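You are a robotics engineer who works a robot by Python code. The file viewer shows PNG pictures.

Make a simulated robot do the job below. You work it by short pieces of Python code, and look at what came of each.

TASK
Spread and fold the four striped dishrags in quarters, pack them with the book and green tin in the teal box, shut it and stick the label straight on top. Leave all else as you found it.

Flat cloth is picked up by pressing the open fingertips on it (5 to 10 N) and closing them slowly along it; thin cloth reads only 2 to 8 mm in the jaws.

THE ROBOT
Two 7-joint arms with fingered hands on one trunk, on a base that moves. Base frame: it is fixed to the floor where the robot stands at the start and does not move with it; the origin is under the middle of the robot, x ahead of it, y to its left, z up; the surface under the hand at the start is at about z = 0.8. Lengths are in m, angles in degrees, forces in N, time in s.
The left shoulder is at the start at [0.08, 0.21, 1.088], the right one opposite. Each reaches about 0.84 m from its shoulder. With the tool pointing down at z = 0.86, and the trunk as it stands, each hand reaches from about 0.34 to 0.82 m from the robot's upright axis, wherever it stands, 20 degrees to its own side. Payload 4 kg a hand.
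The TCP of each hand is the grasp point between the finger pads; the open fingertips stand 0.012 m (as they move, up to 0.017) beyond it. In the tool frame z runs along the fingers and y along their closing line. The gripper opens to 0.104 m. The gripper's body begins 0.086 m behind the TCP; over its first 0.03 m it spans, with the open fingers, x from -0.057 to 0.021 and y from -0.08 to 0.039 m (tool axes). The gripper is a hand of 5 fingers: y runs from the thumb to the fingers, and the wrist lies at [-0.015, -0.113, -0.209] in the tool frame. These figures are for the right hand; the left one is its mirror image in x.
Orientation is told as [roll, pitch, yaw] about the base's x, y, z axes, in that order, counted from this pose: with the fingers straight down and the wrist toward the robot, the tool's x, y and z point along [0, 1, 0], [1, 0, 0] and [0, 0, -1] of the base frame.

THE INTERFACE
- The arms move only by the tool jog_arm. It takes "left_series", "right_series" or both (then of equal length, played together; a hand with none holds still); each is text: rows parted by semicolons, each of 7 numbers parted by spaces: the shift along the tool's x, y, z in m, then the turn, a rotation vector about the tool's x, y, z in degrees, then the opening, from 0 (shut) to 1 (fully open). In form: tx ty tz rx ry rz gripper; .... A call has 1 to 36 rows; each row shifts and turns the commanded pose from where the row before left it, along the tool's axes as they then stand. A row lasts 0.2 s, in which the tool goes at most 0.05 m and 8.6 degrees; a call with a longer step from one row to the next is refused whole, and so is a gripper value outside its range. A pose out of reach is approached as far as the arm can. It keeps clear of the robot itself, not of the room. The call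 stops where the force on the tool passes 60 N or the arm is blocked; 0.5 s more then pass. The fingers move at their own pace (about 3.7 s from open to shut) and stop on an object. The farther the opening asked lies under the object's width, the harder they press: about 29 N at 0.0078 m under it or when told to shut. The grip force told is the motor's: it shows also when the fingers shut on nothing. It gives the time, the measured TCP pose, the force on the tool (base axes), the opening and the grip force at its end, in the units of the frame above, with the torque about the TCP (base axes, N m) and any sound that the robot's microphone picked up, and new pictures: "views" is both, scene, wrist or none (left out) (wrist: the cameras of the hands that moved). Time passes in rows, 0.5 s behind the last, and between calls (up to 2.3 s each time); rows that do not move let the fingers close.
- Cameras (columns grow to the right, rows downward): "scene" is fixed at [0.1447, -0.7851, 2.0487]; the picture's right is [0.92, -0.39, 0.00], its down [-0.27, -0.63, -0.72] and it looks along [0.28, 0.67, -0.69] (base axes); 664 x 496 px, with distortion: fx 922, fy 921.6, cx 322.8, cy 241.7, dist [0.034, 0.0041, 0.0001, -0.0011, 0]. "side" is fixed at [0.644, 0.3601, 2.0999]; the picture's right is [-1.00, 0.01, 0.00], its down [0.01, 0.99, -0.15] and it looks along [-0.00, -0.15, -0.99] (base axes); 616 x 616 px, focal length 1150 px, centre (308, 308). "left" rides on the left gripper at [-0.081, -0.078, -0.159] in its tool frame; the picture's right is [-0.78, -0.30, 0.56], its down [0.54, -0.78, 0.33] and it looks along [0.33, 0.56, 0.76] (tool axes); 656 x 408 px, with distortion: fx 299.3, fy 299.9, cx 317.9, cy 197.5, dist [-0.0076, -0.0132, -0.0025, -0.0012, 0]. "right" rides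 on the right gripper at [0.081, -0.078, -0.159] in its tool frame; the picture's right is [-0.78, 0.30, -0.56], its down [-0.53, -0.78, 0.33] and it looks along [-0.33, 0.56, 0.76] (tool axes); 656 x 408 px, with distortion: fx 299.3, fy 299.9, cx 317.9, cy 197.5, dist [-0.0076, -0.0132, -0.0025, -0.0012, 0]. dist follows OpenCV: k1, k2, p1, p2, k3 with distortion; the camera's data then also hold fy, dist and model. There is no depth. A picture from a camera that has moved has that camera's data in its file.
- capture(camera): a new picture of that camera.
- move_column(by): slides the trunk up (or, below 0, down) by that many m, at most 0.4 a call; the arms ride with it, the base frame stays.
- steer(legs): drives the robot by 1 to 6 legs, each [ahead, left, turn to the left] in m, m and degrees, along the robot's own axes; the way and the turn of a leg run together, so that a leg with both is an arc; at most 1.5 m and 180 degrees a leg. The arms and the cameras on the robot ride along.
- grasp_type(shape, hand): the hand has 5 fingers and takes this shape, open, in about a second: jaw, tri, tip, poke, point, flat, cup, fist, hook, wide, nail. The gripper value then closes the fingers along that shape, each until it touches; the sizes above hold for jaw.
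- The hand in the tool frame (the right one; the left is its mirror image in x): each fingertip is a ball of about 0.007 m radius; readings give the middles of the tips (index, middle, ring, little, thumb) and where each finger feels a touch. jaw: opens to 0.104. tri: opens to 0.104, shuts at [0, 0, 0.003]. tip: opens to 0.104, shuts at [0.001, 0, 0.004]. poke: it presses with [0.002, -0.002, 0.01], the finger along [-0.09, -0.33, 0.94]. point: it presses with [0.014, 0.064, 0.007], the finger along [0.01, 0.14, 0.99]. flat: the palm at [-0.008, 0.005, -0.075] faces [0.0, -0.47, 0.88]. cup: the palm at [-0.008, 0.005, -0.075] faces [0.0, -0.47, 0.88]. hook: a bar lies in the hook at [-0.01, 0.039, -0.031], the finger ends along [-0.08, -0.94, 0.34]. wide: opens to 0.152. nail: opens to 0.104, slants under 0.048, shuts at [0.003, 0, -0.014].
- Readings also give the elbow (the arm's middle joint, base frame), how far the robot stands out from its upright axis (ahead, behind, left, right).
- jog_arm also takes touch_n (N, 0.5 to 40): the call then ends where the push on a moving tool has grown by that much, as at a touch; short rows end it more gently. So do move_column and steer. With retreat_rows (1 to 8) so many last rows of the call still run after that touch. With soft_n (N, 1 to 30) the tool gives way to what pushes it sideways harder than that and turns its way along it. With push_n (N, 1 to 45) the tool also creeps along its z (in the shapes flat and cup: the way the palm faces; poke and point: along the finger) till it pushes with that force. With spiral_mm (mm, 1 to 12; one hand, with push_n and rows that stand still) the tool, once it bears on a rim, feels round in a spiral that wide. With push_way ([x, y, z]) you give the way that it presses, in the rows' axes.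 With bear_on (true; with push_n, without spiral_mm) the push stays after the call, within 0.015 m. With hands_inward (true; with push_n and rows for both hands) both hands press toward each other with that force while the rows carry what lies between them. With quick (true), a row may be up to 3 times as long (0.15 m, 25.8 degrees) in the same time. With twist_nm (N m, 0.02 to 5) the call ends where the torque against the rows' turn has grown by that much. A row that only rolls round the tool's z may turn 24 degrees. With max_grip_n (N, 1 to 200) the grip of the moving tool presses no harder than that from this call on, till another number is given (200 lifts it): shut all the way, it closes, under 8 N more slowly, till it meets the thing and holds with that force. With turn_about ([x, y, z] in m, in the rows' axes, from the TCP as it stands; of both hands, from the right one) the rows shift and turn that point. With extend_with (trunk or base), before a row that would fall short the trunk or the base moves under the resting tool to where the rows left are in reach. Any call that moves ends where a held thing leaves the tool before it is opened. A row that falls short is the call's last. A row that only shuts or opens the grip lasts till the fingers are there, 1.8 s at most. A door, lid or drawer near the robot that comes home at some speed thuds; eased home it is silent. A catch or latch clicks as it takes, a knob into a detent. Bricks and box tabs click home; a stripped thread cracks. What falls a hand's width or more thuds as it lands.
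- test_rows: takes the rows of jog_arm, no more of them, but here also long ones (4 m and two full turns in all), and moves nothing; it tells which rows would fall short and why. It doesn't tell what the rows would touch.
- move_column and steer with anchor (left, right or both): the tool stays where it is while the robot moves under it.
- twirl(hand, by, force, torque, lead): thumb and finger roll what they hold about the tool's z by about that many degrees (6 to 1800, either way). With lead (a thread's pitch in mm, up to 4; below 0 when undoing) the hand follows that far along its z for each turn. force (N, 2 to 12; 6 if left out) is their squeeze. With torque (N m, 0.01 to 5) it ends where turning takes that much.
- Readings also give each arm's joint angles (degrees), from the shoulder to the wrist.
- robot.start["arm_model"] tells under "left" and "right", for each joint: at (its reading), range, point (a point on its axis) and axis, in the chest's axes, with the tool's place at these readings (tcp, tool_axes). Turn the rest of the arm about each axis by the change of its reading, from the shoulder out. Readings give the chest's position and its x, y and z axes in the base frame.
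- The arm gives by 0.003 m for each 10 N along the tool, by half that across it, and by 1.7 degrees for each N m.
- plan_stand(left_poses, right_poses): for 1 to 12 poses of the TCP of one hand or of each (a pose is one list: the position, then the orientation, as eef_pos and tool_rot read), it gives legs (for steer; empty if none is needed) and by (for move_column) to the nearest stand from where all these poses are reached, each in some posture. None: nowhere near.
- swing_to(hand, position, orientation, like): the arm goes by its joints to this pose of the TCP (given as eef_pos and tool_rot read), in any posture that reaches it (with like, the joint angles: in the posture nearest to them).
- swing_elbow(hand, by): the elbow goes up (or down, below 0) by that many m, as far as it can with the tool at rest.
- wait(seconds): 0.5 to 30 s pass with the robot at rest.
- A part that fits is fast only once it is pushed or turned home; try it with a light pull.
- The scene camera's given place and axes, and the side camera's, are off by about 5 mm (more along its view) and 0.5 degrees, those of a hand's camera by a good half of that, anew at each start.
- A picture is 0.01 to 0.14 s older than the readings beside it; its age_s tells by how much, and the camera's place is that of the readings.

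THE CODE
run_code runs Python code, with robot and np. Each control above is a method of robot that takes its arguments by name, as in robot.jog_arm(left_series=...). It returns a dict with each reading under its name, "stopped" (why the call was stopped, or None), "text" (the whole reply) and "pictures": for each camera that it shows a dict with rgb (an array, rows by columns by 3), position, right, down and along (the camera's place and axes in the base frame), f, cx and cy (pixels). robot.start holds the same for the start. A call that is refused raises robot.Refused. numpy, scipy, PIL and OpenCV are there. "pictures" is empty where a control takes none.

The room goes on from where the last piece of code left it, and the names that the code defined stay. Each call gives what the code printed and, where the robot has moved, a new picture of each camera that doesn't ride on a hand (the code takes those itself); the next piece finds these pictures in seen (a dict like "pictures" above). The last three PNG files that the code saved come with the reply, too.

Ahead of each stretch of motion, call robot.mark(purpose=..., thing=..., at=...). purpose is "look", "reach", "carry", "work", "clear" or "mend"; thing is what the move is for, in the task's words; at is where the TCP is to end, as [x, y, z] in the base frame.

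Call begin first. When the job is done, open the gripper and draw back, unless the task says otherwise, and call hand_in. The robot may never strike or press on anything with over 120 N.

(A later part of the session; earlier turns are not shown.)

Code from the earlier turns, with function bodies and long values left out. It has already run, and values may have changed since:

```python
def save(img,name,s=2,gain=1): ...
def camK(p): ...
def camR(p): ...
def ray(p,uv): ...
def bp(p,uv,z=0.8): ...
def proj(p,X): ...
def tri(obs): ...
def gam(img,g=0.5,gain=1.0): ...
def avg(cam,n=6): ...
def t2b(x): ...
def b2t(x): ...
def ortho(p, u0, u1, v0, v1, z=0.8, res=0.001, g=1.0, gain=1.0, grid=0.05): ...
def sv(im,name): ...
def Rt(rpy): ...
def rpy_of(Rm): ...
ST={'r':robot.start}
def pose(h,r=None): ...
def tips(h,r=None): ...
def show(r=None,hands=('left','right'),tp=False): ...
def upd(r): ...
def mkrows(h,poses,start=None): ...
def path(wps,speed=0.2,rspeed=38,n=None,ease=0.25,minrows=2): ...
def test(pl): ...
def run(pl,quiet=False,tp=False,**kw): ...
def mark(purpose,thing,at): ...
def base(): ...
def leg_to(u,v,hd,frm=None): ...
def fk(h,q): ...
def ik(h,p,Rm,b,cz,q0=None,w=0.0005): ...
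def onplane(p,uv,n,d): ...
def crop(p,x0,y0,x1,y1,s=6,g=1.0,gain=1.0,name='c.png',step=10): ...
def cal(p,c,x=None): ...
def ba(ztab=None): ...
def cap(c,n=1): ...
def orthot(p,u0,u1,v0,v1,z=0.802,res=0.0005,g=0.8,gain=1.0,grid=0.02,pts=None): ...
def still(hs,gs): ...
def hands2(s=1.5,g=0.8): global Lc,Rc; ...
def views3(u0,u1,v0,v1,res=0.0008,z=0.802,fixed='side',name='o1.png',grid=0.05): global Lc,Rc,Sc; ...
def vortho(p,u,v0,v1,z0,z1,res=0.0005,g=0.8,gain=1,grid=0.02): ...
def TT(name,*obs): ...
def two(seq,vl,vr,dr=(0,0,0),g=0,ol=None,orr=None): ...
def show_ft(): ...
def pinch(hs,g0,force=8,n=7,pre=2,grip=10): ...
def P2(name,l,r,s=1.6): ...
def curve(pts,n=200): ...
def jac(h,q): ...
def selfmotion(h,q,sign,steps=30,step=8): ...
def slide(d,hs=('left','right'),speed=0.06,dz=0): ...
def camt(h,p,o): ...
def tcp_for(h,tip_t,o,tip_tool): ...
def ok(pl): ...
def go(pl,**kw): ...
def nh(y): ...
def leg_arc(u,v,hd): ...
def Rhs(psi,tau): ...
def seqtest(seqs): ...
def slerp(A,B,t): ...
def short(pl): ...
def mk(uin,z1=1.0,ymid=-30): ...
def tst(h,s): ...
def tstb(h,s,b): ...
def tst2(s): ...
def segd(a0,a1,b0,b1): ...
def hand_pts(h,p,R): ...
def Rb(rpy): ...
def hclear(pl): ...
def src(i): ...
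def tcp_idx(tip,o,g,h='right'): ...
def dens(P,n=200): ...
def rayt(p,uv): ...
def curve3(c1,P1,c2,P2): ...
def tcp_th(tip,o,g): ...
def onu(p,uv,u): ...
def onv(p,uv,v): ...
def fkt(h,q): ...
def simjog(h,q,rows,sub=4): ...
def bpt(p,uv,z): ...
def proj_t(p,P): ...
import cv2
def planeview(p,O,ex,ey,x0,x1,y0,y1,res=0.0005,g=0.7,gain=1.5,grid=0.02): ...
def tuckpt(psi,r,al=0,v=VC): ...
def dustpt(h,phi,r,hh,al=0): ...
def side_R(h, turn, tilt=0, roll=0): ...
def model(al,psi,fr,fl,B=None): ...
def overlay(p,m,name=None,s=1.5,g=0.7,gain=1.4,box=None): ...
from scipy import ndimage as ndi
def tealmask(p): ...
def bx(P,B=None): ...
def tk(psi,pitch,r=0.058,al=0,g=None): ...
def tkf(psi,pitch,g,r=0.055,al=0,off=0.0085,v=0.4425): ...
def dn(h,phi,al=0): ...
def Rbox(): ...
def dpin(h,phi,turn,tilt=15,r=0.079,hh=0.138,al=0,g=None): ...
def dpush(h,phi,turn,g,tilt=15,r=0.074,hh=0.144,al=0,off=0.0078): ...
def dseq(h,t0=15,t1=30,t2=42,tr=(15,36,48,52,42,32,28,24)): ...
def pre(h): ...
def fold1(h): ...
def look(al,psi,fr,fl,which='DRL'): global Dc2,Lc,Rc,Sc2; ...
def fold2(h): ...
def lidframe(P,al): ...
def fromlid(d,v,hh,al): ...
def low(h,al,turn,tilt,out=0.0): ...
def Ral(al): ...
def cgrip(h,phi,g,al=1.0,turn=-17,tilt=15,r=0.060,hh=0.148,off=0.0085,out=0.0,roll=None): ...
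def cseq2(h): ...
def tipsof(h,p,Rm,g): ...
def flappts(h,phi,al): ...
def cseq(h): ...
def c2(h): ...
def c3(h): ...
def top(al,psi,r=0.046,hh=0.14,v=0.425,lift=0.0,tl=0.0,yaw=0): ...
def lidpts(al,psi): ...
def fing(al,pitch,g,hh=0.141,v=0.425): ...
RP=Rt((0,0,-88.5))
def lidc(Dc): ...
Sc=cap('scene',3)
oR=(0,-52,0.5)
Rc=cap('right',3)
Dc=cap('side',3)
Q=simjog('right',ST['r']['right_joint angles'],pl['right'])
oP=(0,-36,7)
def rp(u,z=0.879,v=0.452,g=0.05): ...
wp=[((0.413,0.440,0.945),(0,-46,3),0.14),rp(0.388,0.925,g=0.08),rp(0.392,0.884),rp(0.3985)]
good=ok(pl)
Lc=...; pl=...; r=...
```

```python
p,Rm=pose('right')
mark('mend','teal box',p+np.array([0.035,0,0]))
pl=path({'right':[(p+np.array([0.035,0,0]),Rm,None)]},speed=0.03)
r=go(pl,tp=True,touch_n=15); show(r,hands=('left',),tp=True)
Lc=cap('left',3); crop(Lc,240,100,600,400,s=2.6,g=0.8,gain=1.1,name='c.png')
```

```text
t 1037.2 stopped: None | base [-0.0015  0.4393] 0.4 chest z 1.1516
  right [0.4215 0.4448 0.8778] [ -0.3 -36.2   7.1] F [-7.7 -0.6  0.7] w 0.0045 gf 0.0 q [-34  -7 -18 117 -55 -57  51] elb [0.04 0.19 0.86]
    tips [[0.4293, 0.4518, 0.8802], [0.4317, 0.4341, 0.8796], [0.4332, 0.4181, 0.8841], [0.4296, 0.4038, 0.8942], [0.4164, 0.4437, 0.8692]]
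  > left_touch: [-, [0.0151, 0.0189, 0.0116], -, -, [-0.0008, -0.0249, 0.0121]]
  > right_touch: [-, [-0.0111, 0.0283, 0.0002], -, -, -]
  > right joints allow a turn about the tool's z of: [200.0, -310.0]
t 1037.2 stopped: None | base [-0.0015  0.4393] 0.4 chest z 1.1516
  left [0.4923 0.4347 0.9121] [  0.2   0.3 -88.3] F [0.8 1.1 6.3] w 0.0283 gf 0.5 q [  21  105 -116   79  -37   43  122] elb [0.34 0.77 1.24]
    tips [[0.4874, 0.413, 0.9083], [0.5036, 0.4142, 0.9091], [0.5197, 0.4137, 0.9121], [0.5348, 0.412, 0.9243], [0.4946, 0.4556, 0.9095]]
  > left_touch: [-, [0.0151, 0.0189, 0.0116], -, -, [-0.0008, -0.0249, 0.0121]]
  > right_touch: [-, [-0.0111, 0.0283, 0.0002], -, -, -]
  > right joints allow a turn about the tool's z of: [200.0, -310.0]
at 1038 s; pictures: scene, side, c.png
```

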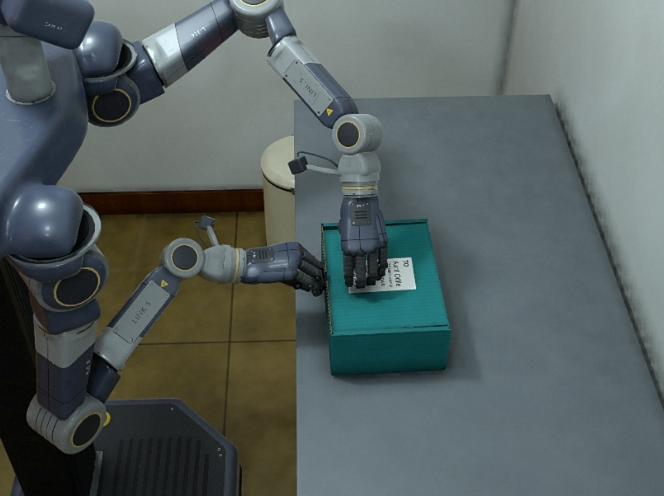

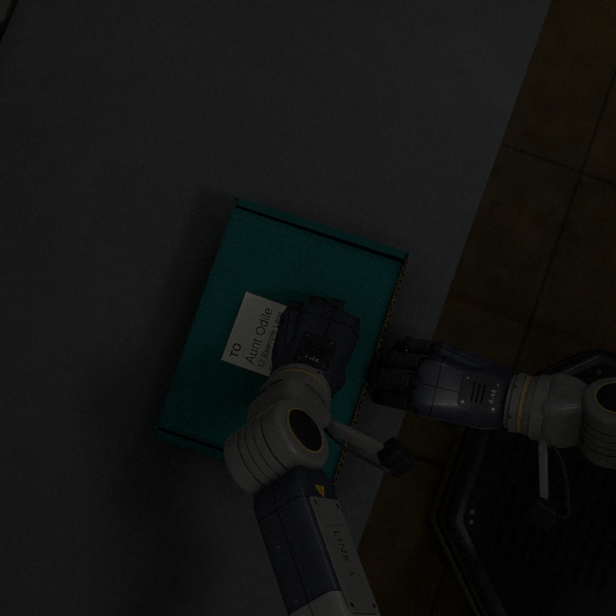

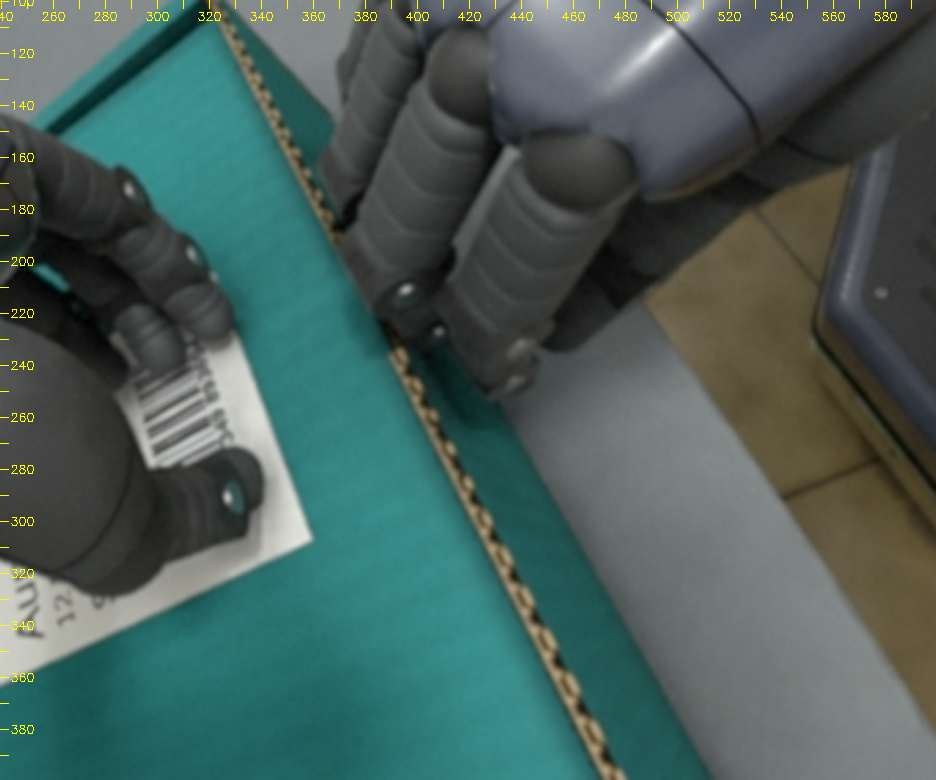

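```python
mark('clear','teal box',(0.40,0.16,1.0))
pL,RL=pose('left'); pR,RR=pose('right')
pl=path({'left':[(pL+np.array([0,0.002,0.04]),RL,0.30),((0.48,0.56,1.0),Rt((0,-8,-80)),0.6),((0.45,0.72,1.03),Rt((0,-15,-65)),1.0)],
         'right':[(pR+np.array([-0.025,-0.003,0.02]),RR,0.07),((0.39,0.33,0.97),Rt((0,-34,15)),0.5),((0.40,0.16,1.0),Rt((0,-30,25)),1.0)]},speed=0.13)
print(len(pl['left']))
r=go(pl,tp=False)
Dc=cap('side',4); Sc=cap('scene',3); Rc=cap('right',3); Lc=cap('left',3)
sv(np.array(orthot(Dc,0.40,0.68,0.27,0.61,z=0.902,res=0.0004,g=0.55,gain=2.0)),'a.png')
crop(Sc,290,190,480,390,s=4.5,g=0.8,gain=1.1,name='b.png')
sv(np.hstack([Lc['rgb'],Rc['rgb']]).astype(np.uint8),'c.png')
```

```text
18
right hand would fall short: row 9, 10, 11, 12, 13, 14, 15, 16, 17, 18 (row 9: the arm would meet the robot's body; short by 0.017 m and 1.0 degrees; another posture of the arm reaches the last pose; with extend_with the robot looks for a place from which the rows are in reach)
left fingertips at the last pose, as now bent (base frame): [[0.677, 0.486, 1.027], [0.694, 0.487, 1.028], [0.71, 0.488, 1.031], [0.725, 0.49, 1.043], [0.683, 0.527, 1.017]]
right fingertips at the last pose, as now bent (base frame): [[0.442, 0.009, 1.001], [0.444, -0.008, 1.0], [0.444, -0.025, 1.004], [0.44, -0.039, 1.016], [0.426, 0.002, 0.992]]
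Traceback (most recent call last):
  File "code403", line 6, in <module>
    r=go(pl,tp=False)
  File "code105", line 9, in go
    assert ok(pl),'out of reach'
           ~~^^^^
AssertionError: out of reach
at 1038 s; pictures: scene, side
```

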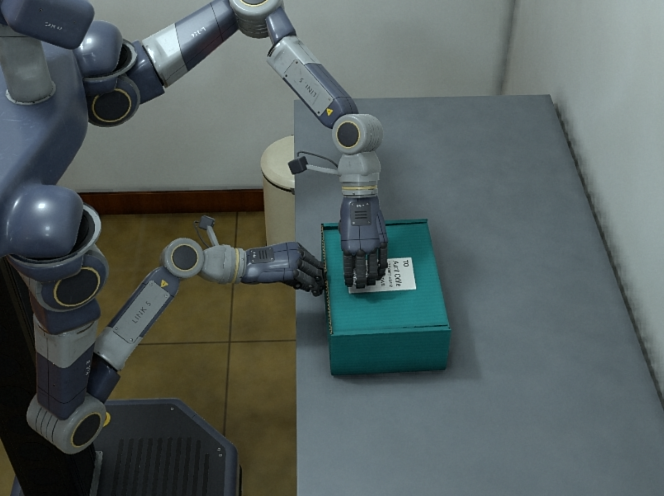

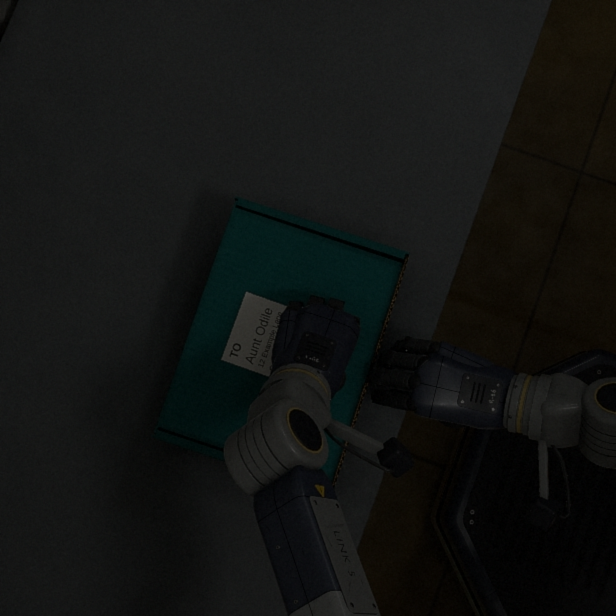

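```python
for mid,end,o1,o2 in [((0.42,0.36,0.985),(0.47,0.13,1.02),(0,-22,12),(0,-15,25)),((0.43,0.38,0.99),(0.50,0.13,1.02),(0,-15,10),(0,-10,25))]:
    pl=path({'left':[(pL+np.array([0,0.002,0.04]),RL,0.30),((0.49,0.57,1.0),Rt((0,-8,-80)),0.6),((0.47,0.73,1.03),Rt((0,-15,-65)),1.0)],
         'right':[(pR+np.array([-0.016,-0.003,0.03]),Rt((0,-32,7)),0.07),(mid,Rt(o1),0.4),(end,Rt(o2),1.0)]},speed=0.13)
    print(short(pl),min(hclear(pl)))
    print([np.round(tipsof('right',*row)[1],3).tolist() for row in pl['right'][:9]])
    if 'every row' in short(pl): break
```

```text
every row is in reach 0.08
[[0.43, 0.435, 0.885], [0.425, 0.435, 0.892], [0.419, 0.433, 0.903], [0.419, 0.431, 0.915], [0.422, 0.425, 0.931], [0.427, 0.414, 0.947], [0.432, 0.4, 0.962], [0.438, 0.384, 0.975], [0.444, 0.368, 0.986]]
at 1038 s; pictures: scene, side
```

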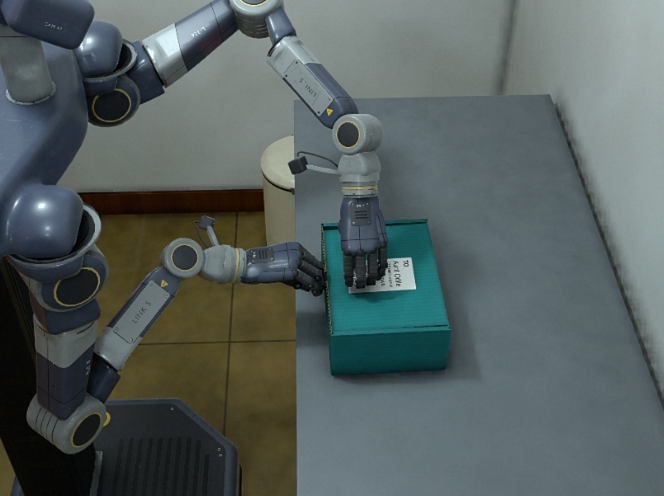

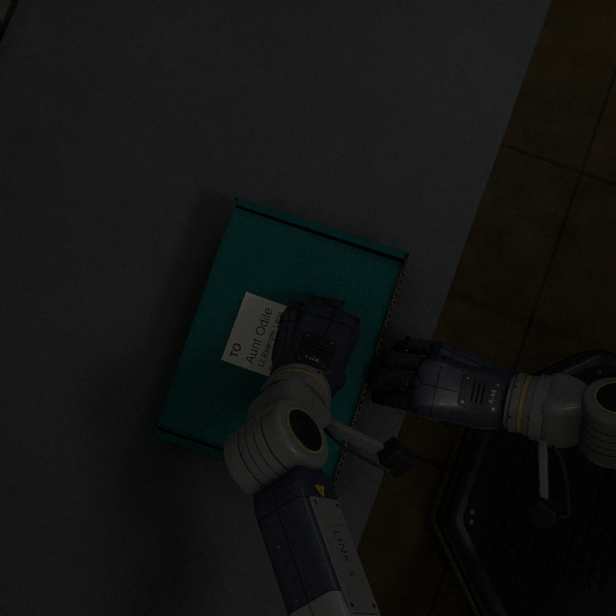

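```python
mark('clear','teal box',(0.47,0.13,1.02))
r=go(pl,tp=False)
Dc=cap('side',4); Sc=cap('scene',3); Rc=cap('right',3); Lc=cap('left',3)
sv(np.array(orthot(Dc,0.40,0.68,0.27,0.61,z=0.902,res=0.0004,g=0.55,gain=2.0)),'a.png')
crop(Sc,290,190,480,390,s=4.5,g=0.8,gain=1.1,name='b.png')
sv(np.hstack([Lc['rgb'],Rc['rgb']]).astype(np.uint8),'c.png')
```

```text
t 1043.7 stopped: None | base [-0.0015  0.4393] 0.4 chest z 1.1512
  left [0.4709 0.7307 1.0249] [ -0.6 -14.9 -65.4] F [-1.   0.4  0.8] w 0.1022 gf 0.1 q [ 77  97 -88  85 -37  68 113] elb [0.12 0.94 1.19]
  right [0.4733 0.1295 1.0184] [  0.2 -14.6  24.8] F [-0.9  0.4 -0.1] w 0.096 gf 0.2 q [  31   43    7  110   44 -115  -28] elb [0.25 0.13 0.92]
  > left joints allow a turn about the tool's z of: [80.0, -20.0]
  > right joints allow a turn about the tool's z of: [50.0, -130.0]
  off goal left [ 0.0009  0.0007 -0.0051]
  off goal right [ 0.0033 -0.0005 -0.0016]
at 1047 s; pictures: scene, side, a.png, b.png, c.png
```

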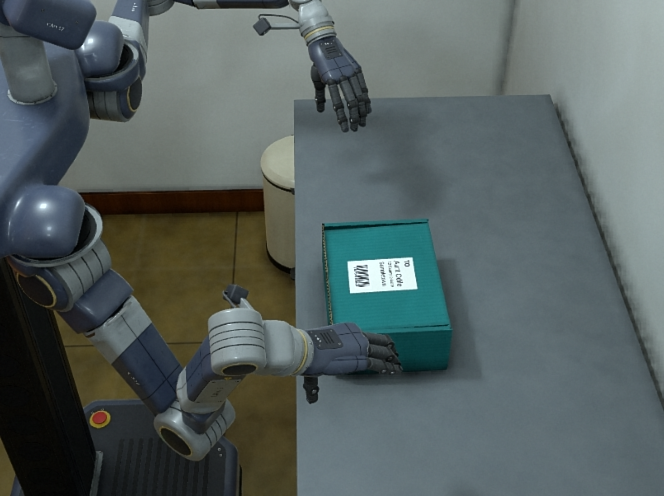

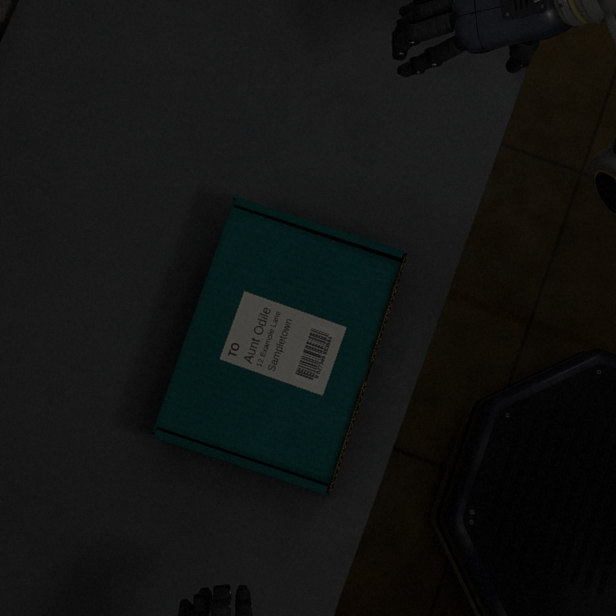

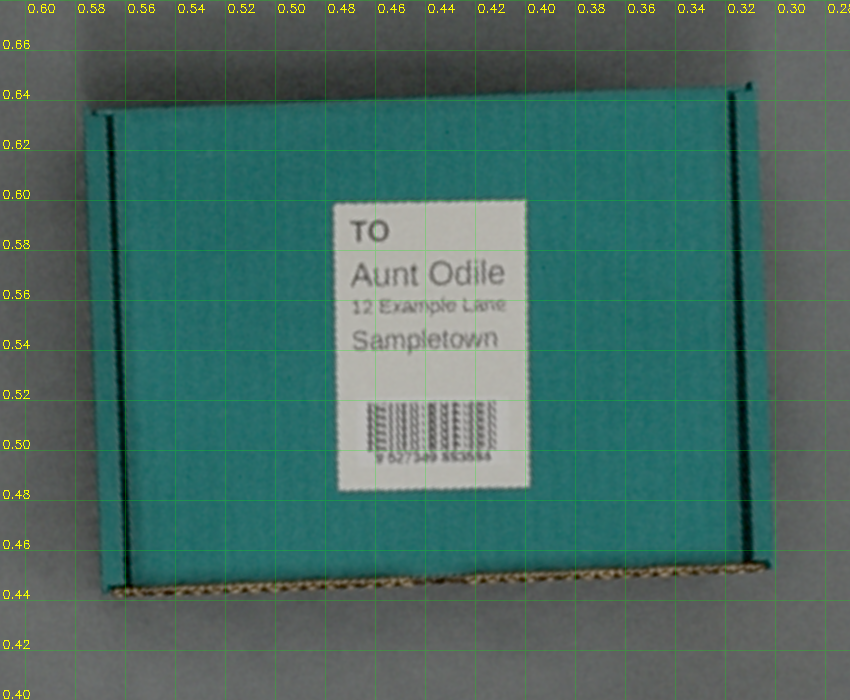

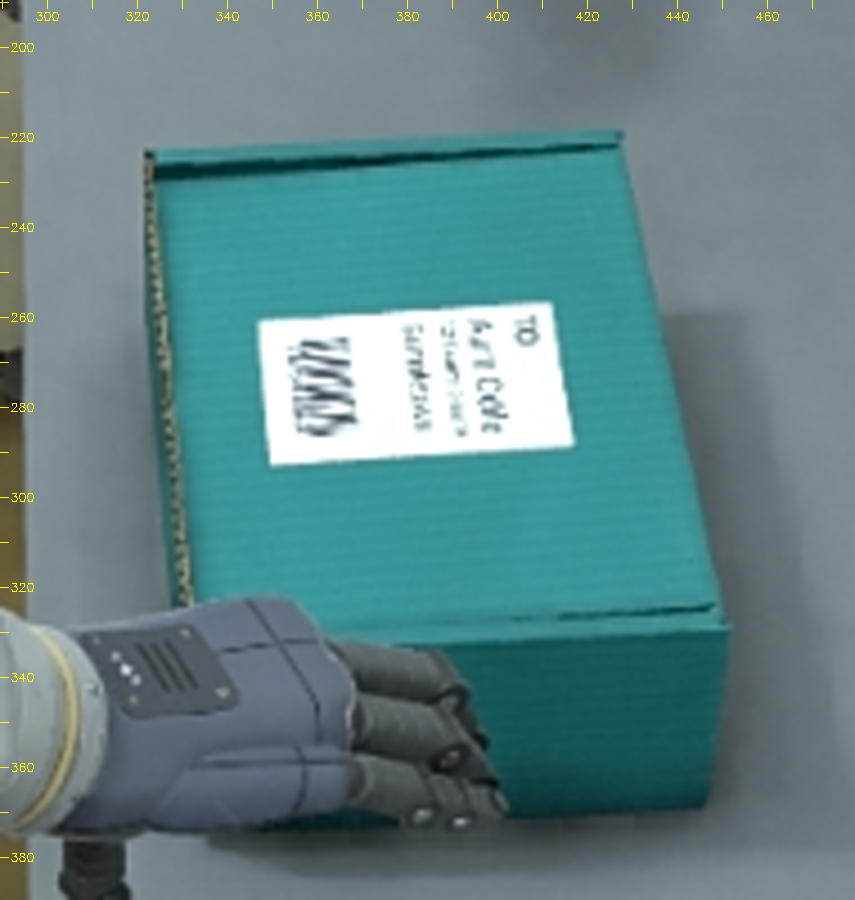

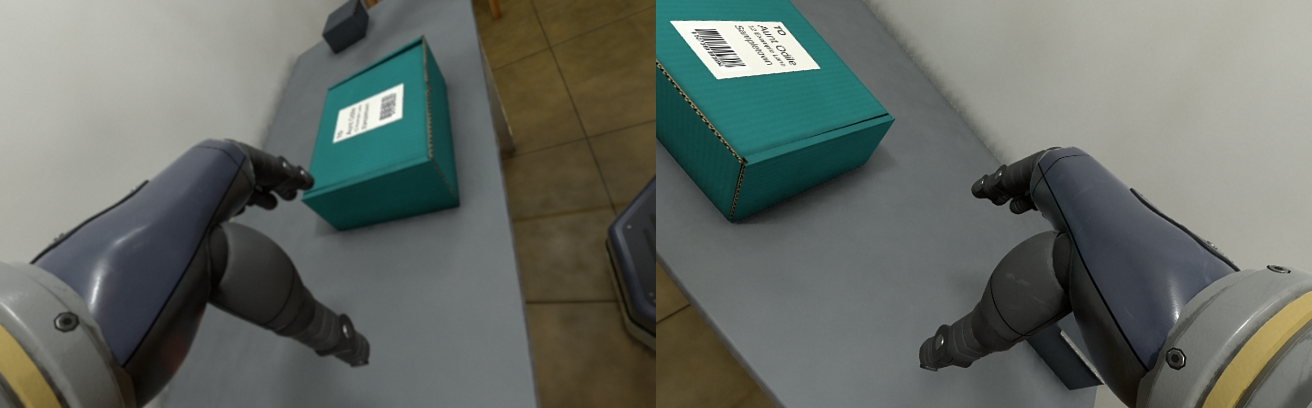

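```python
im=np.asarray(Dc['rgb'],float).mean(2)
mk=(ndi.gaussian_filter(np.asarray(Dc['rgb'],float)[...,0],0.7)>55)
lab,n=ndi.label(ndi.binary_fill_holes(mk)); k=lab[340,280]; ys,xs=np.nonzero(lab==k)
P=np.array([bpt(Dc,(x,y),0.902)[:2] for x,y in zip(xs[::3],ys[::3])],np.float32)
print('label',cv2.minAreaRect(P*1000))
tm=ndi.binary_fill_holes(ndi.binary_closing(tealmask(Dc)>0.5,iterations=3)); lab,n=ndi.label(tm); ys,xs=np.nonzero(lab==lab[340,280])
P=np.array([bpt(Dc,(x,y),0.904)[:2] for x,y in zip(xs[::7],ys[::7])],np.float32)
print('box',cv2.minAreaRect(P*1000))
D=[[(0.778,-0.063,0.871),(0.669,-0.063,0.871),(0.669,-0.18,0.871),(0.778,-0.18,0.871),(0.778,-0.063,0.871)]]
overlay(Lc,[np.array(D[0])],'a.png',s=5,box=(290,0,420,90)); None
```

```text
label ((541.9867553710938, 437.42974853515625), (113.32984924316406, 75.1620864868164), 0.9632555842399597)
box ((545.9007568359375, 438.8509826660156), (193.106689453125, 270.58331298828125), 2.3891050815582275)
at 1047 s; pictures: a.png
```

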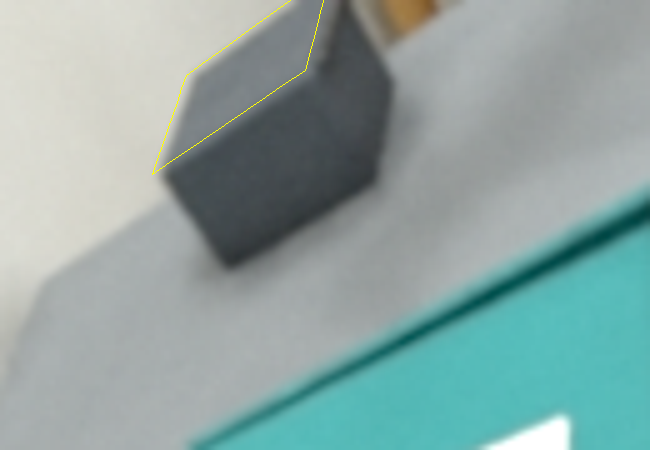

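Request:
hand_in()

```text
Handed in.
```

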